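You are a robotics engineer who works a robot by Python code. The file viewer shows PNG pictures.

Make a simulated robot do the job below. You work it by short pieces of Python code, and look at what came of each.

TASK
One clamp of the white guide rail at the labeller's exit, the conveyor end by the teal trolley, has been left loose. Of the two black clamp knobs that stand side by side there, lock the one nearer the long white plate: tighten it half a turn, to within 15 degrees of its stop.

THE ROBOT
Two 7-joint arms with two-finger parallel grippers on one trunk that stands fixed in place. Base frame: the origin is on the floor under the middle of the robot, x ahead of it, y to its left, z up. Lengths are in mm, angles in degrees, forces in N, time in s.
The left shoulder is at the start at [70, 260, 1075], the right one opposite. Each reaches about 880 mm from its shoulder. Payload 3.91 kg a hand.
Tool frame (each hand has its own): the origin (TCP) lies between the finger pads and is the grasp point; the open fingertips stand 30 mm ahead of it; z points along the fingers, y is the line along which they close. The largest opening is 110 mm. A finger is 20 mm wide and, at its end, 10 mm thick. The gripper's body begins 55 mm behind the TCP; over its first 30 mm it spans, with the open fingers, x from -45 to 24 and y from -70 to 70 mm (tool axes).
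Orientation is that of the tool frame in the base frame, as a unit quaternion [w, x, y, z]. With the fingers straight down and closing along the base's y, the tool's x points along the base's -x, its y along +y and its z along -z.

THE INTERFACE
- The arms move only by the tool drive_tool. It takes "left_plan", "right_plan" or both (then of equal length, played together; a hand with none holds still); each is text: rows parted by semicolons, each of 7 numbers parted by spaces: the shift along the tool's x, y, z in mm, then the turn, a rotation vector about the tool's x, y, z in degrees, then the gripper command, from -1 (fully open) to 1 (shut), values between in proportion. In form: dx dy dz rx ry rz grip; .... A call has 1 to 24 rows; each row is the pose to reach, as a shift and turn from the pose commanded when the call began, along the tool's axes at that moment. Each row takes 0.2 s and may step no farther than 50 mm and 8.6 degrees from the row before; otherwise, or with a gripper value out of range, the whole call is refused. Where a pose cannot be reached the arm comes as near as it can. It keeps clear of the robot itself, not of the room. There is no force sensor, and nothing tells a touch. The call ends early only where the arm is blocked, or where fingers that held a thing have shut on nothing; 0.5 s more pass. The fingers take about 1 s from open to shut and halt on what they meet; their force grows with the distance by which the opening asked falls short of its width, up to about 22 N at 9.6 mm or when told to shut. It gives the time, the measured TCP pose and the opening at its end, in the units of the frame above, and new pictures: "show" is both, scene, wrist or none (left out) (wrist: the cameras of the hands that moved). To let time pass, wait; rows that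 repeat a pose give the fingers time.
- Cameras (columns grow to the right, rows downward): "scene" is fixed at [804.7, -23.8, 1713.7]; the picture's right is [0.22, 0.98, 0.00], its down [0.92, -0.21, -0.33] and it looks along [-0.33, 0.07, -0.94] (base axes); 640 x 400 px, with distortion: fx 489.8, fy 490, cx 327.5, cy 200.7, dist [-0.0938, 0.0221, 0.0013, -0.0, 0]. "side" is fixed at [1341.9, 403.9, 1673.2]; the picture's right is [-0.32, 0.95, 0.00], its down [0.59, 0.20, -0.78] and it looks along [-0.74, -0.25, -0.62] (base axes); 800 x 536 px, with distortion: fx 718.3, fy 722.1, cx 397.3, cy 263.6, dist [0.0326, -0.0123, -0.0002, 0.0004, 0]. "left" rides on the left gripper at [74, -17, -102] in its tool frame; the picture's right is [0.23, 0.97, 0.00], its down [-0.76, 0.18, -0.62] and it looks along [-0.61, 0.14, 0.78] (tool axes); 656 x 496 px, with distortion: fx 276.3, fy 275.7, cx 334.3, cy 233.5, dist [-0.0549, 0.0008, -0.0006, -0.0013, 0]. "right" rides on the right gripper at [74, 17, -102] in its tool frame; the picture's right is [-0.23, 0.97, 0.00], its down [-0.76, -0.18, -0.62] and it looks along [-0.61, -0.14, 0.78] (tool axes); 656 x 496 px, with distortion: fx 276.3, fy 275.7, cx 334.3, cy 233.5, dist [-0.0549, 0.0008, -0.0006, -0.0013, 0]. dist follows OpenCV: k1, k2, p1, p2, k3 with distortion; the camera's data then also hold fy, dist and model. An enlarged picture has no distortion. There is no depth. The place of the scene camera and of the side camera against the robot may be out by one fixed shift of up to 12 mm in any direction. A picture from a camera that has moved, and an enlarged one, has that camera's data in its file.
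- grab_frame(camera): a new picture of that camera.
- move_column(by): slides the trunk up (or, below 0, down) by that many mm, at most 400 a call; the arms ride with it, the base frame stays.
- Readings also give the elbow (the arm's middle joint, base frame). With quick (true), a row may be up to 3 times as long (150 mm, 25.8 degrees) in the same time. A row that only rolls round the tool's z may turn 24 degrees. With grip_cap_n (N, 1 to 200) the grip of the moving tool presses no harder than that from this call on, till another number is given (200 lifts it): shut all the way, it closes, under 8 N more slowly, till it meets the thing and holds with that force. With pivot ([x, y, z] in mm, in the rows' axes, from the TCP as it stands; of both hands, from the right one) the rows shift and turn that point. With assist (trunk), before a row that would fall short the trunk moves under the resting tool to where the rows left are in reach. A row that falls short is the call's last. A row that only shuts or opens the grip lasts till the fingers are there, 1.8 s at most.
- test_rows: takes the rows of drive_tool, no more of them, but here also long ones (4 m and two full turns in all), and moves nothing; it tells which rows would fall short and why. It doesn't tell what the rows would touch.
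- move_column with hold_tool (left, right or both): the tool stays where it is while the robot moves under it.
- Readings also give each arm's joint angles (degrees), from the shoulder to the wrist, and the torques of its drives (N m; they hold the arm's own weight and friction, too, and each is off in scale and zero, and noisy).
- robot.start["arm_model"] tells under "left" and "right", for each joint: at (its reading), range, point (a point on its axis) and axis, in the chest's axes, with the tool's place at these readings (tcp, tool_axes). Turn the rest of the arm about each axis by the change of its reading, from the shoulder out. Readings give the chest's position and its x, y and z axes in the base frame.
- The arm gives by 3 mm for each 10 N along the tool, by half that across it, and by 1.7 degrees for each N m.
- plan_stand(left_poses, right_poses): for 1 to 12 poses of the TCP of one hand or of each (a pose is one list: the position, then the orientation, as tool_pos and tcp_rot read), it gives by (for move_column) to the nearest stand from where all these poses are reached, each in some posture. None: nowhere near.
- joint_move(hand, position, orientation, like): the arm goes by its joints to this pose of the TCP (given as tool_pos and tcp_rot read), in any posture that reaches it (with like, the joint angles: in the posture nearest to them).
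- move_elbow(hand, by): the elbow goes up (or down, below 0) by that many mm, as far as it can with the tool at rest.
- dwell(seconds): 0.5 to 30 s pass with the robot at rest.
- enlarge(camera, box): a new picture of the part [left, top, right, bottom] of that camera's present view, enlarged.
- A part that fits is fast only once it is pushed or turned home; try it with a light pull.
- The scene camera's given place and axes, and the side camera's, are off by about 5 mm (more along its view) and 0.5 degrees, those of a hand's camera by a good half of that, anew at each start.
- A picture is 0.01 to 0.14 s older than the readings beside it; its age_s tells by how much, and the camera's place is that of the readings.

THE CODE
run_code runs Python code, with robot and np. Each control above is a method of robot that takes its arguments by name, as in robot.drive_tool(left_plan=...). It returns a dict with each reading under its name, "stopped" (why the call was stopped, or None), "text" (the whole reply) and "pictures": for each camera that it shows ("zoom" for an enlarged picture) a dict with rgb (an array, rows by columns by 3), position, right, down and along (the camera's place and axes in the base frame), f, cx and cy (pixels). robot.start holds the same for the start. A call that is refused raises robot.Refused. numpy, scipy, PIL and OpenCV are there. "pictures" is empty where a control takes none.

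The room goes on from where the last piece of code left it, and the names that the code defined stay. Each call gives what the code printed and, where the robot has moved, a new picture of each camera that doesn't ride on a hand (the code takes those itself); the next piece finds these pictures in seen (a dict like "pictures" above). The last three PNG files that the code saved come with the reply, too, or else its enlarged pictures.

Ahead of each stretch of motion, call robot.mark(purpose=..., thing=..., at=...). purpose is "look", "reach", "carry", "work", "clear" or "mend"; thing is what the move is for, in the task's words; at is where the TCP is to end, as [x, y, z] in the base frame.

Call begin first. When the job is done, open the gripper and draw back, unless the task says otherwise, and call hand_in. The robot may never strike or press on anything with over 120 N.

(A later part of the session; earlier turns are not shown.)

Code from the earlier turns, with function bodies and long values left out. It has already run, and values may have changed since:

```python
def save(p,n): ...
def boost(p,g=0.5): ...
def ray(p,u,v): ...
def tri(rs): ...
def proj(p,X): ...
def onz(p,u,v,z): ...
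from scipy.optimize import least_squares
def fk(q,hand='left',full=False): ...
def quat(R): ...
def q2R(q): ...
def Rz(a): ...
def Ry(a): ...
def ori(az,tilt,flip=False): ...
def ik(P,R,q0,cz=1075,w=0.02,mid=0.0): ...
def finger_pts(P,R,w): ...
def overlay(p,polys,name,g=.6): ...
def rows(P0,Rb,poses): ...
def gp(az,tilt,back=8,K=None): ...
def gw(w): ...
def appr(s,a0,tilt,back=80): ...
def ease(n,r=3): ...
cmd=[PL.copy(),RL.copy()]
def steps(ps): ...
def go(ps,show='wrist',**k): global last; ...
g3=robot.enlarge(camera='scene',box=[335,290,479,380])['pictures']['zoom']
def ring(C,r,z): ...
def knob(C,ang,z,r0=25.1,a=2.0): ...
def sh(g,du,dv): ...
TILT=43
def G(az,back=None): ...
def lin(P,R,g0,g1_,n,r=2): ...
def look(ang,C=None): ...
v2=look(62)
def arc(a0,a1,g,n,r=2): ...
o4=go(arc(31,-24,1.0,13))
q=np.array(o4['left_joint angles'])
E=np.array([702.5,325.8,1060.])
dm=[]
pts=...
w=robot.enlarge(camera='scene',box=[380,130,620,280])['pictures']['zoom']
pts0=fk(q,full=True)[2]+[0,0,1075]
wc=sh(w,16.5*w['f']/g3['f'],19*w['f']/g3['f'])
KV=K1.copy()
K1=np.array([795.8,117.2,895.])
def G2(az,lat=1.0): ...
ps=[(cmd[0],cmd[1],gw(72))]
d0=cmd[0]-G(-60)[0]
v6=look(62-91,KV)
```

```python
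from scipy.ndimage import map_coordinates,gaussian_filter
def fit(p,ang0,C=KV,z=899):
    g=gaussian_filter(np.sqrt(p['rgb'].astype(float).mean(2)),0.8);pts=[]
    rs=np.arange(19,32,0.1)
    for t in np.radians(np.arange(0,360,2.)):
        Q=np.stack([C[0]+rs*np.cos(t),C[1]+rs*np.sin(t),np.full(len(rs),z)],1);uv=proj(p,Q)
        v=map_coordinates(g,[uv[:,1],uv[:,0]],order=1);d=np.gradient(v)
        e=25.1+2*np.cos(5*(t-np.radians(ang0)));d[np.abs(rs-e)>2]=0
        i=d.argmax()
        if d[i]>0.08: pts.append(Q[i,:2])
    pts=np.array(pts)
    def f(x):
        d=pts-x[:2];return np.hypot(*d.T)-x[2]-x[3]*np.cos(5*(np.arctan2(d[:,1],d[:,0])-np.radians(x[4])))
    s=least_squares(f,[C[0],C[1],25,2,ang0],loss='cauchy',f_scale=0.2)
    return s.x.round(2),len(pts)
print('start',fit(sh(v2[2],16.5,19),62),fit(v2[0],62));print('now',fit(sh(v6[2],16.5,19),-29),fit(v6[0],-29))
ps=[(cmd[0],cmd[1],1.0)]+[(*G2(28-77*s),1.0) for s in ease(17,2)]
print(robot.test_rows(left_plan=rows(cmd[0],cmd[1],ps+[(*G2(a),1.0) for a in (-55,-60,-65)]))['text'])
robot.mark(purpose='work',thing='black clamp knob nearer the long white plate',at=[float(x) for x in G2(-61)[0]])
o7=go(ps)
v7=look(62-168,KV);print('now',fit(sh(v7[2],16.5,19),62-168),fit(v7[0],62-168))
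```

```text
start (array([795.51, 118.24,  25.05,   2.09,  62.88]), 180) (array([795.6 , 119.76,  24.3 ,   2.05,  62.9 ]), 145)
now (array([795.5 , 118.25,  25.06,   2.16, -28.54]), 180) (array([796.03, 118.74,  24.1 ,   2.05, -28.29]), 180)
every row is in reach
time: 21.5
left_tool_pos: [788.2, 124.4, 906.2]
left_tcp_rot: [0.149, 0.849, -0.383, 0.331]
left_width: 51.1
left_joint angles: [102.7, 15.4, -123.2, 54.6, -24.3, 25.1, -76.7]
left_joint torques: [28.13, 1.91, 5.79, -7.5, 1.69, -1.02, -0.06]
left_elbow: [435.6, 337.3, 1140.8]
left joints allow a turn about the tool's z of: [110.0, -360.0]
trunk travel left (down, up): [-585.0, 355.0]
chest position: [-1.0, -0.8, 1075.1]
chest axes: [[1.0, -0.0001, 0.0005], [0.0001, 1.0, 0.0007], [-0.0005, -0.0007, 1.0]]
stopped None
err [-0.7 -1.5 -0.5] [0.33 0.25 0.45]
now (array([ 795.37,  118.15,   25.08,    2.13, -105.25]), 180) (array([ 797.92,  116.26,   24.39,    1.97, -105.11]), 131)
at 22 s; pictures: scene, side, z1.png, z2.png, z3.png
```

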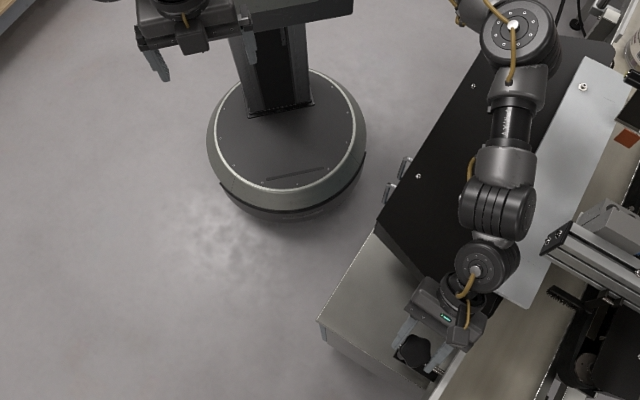

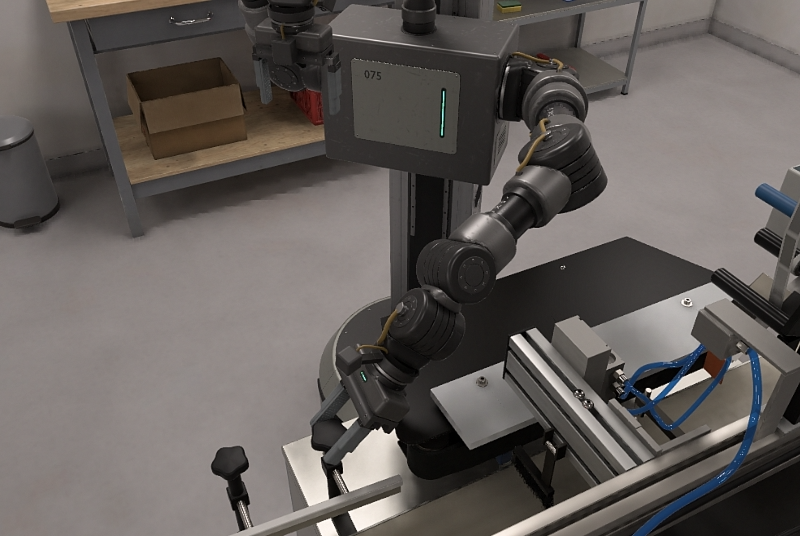

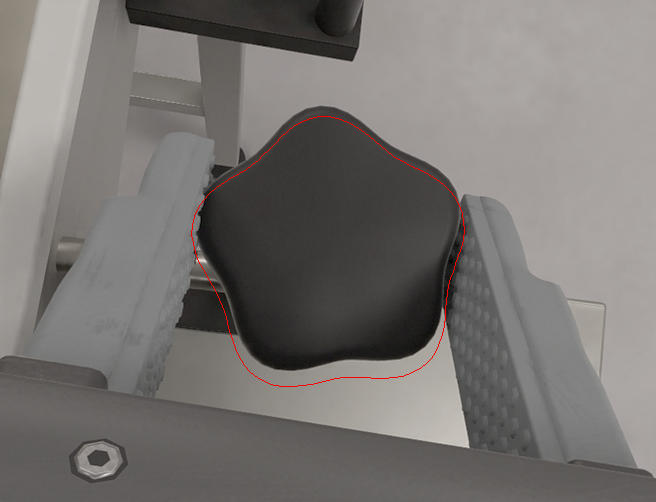

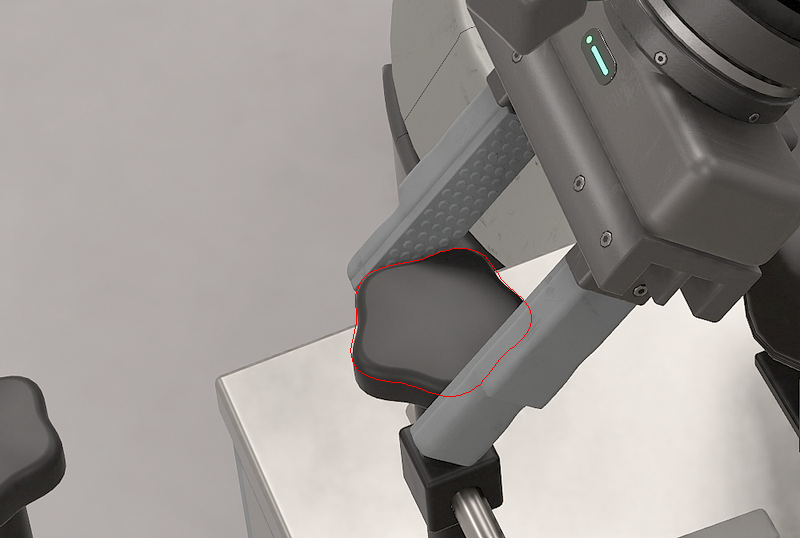

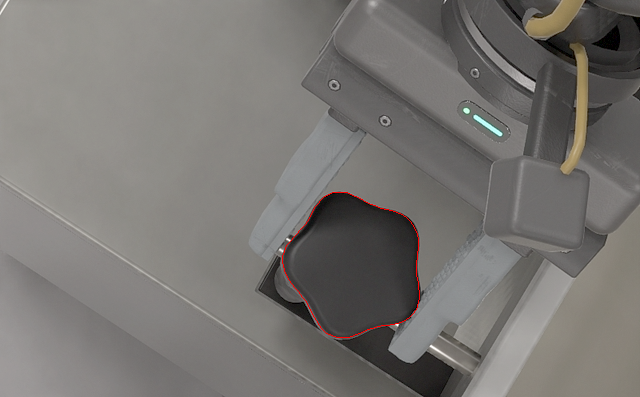

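```python
ps=[]
for s in (0.2,0.45,0.68,0.85,0.95,1.0):
    P,R=G2(-49-14*s);ps.append((P+np.array([-1.0,-0.7,0])*s,R,1.0))
o8=go(ps)
v8=look(62.9-180,KV);f=fit(sh(v8[2],16.5,19),62.9-180);print('now',f,62.88-f[0][4],fit(v8[0],62.9-180))
```

```text
time: 23.0
left_tool_pos: [791.3, 125.5, 906.7]
left_tcp_rot: [0.188, 0.799, -0.479, 0.312]
left_width: 51.2
left_joint angles: [100.3, 12.0, -127.0, 42.0, -19.8, 43.2, -86.1]
left_joint torques: [28.43, 1.94, 4.46, -6.27, 1.51, -0.72, -0.44]
left_elbow: [443.5, 314.8, 1125.1]
left joints allow a turn about the tool's z of: [100.0, -290.0]
trunk travel left (down, up): [-585.0, 355.0]
chest position: [-0.6, -0.6, 1075.1]
chest axes: [[1.0, 0.0, 0.0001], [0.0, 1.0, 0.0005], [-0.0001, -0.0005, 1.0]]
stopped None
err [ 1.1 -0.8  0. ] [0.21 0.21 1.08]
now (array([ 795.41,  118.21,   25.07,    2.14, -117.2 ]), 180) 180.08 (array([ 796.99,  116.77,   24.76,    2.09, -117.73]), 130)
at 23 s; pictures: scene, side, z1.png, z2.png, z3.png
```

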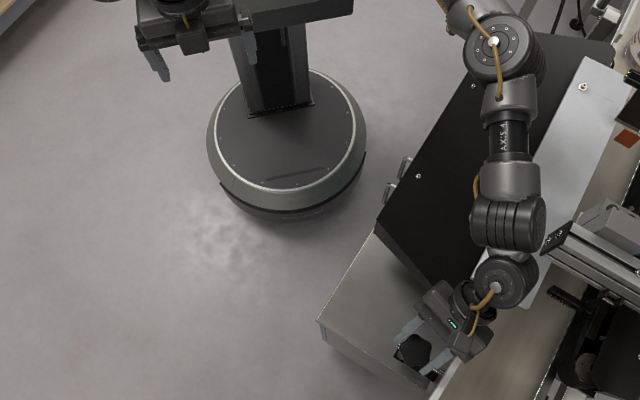

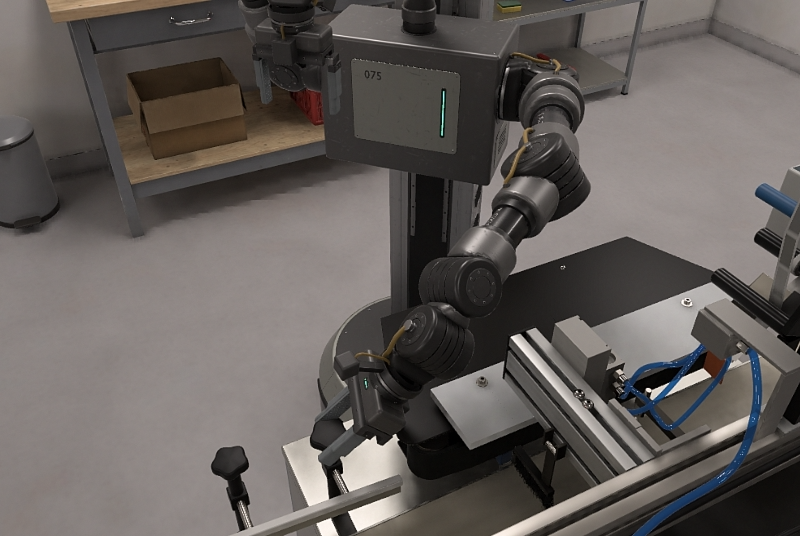

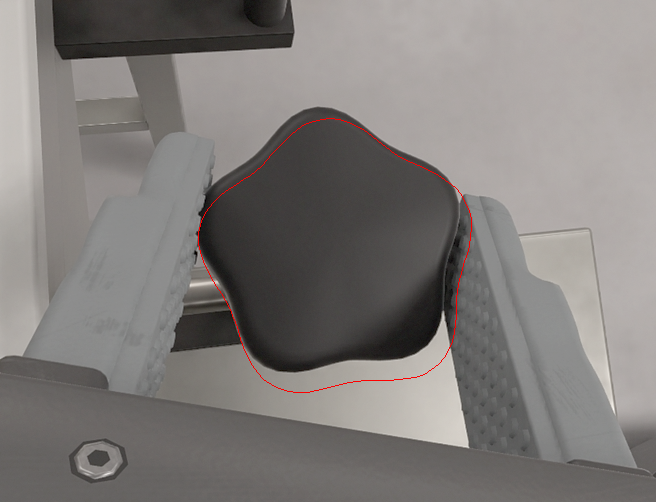

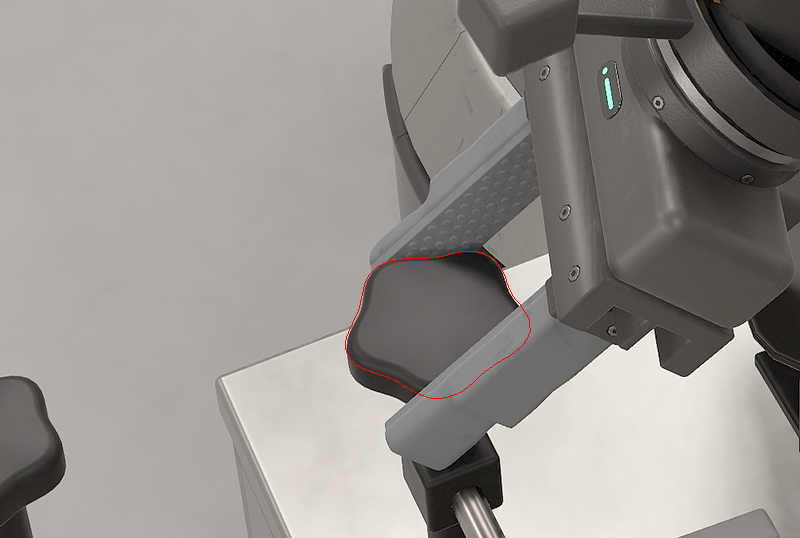

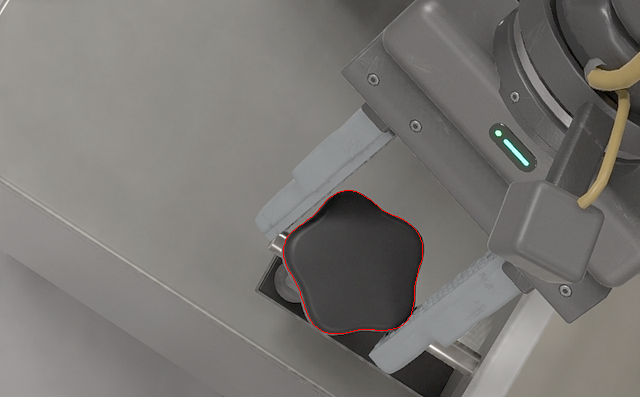

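```python
Ps=cmd[0].copy();Pe=Ps+np.array([-80,-25,130]);Cc=Ps+np.array([0,0,75])
ps=[(cmd[0],cmd[1],gw(85))]
for s in ease(8,2):
    s=min(s,1);ps.append(((1-s)**2*Ps+2*s*(1-s)*Cc+s*s*Pe,ori(-63+20*s,TILT,True),-1.0))
print(steps(ps).max(0))
t=robot.test_rows(left_plan=rows(cmd[0],cmd[1],ps))['text'];print(t)
if 'every row' in t:
    robot.mark(purpose='clear',thing='black clamp knob nearer the long white plate',at=[float(x) for x in Pe])
    o9=go(ps)
    c=sh(robot.enlarge(camera='scene',box=[335,290,479,380])['pictures']['zoom'],16.5,19)
    f=fit(c,62.9-180);print('turned',62.88-f[0][4],f)
    overlay(c,[knob(KV,62.9-180,899)],'z1.png')
    A2=robot.enlarge(camera='side',box=[190,390,410,536])['pictures']['zoom'];save(A2,'z2.png');save(o9['pictures']['left'],'l.png')
```

```text
[28.96657557  3.33333333]
every row is in reach
time: 25.8
left_tool_pos: [708.9, 101.1, 1035.5]
left_tcp_rot: [0.135, 0.865, -0.343, 0.341]
left_width: 110.1
left_joint angles: [120.7, 21.6, -118.8, 80.8, -35.1, 14.4, -60.6]
left_joint torques: [23.43, -0.9, 7.53, -4.92, 1.22, -0.42, -0.09]
left_elbow: [389.3, 372.0, 1247.6]
left joints allow a turn about the tool's z of: [120.0, -260.0]
trunk travel left (down, up): [-585.0, 355.0]
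chest position: [0.3, -0.4, 1074.7]
chest axes: [[1.0, 0.0, -0.0002], [0.0, 1.0, -0.0001], [0.0002, 0.0001, 1.0]]
stopped None
err [-1.3 -0.2 -1.2] [ 0.   -0.03 -0.25]
turned 179.97 (array([ 795.44,  118.25,   25.09,    2.16, -117.09]), 180)
at 26 s; pictures: scene, side, z1.png, z2.png, l.png
```

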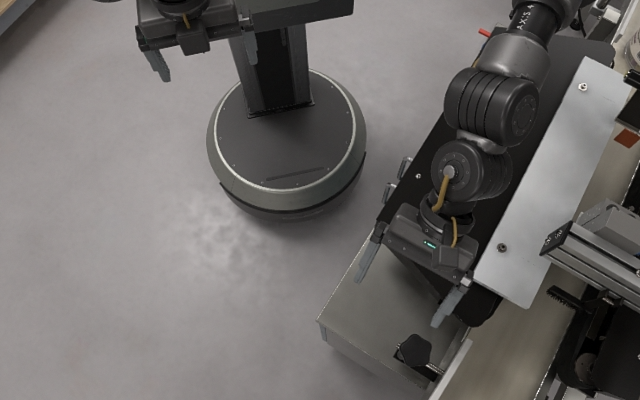

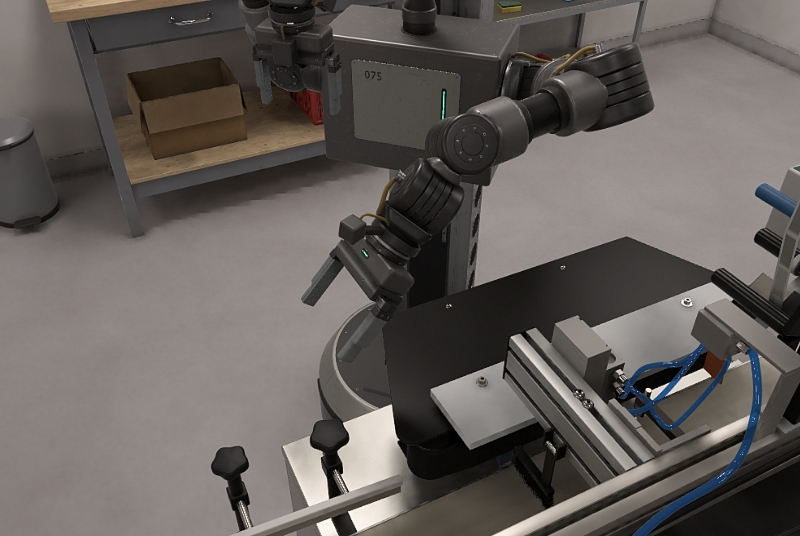

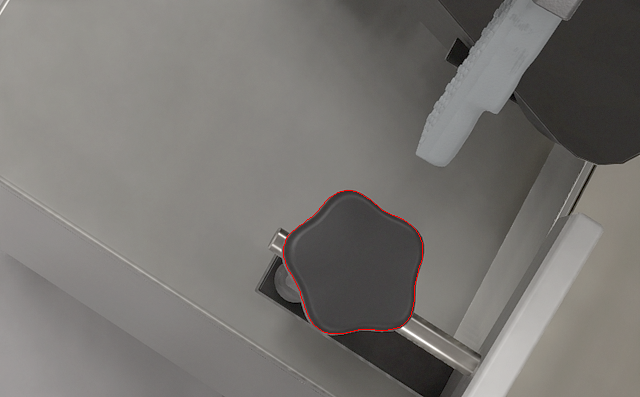

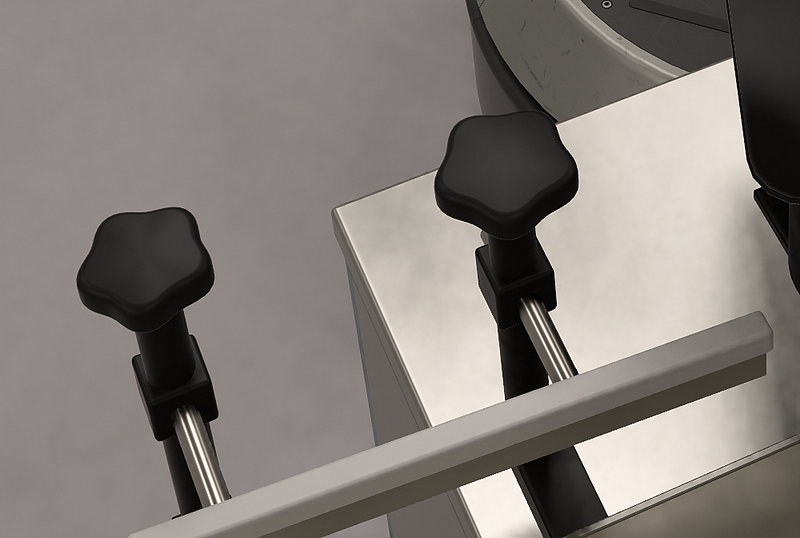

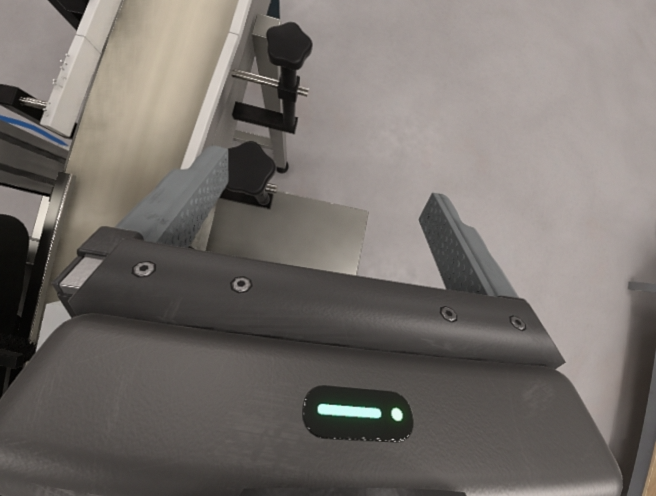

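Request:
hand_in()

```text
Handed in.
```

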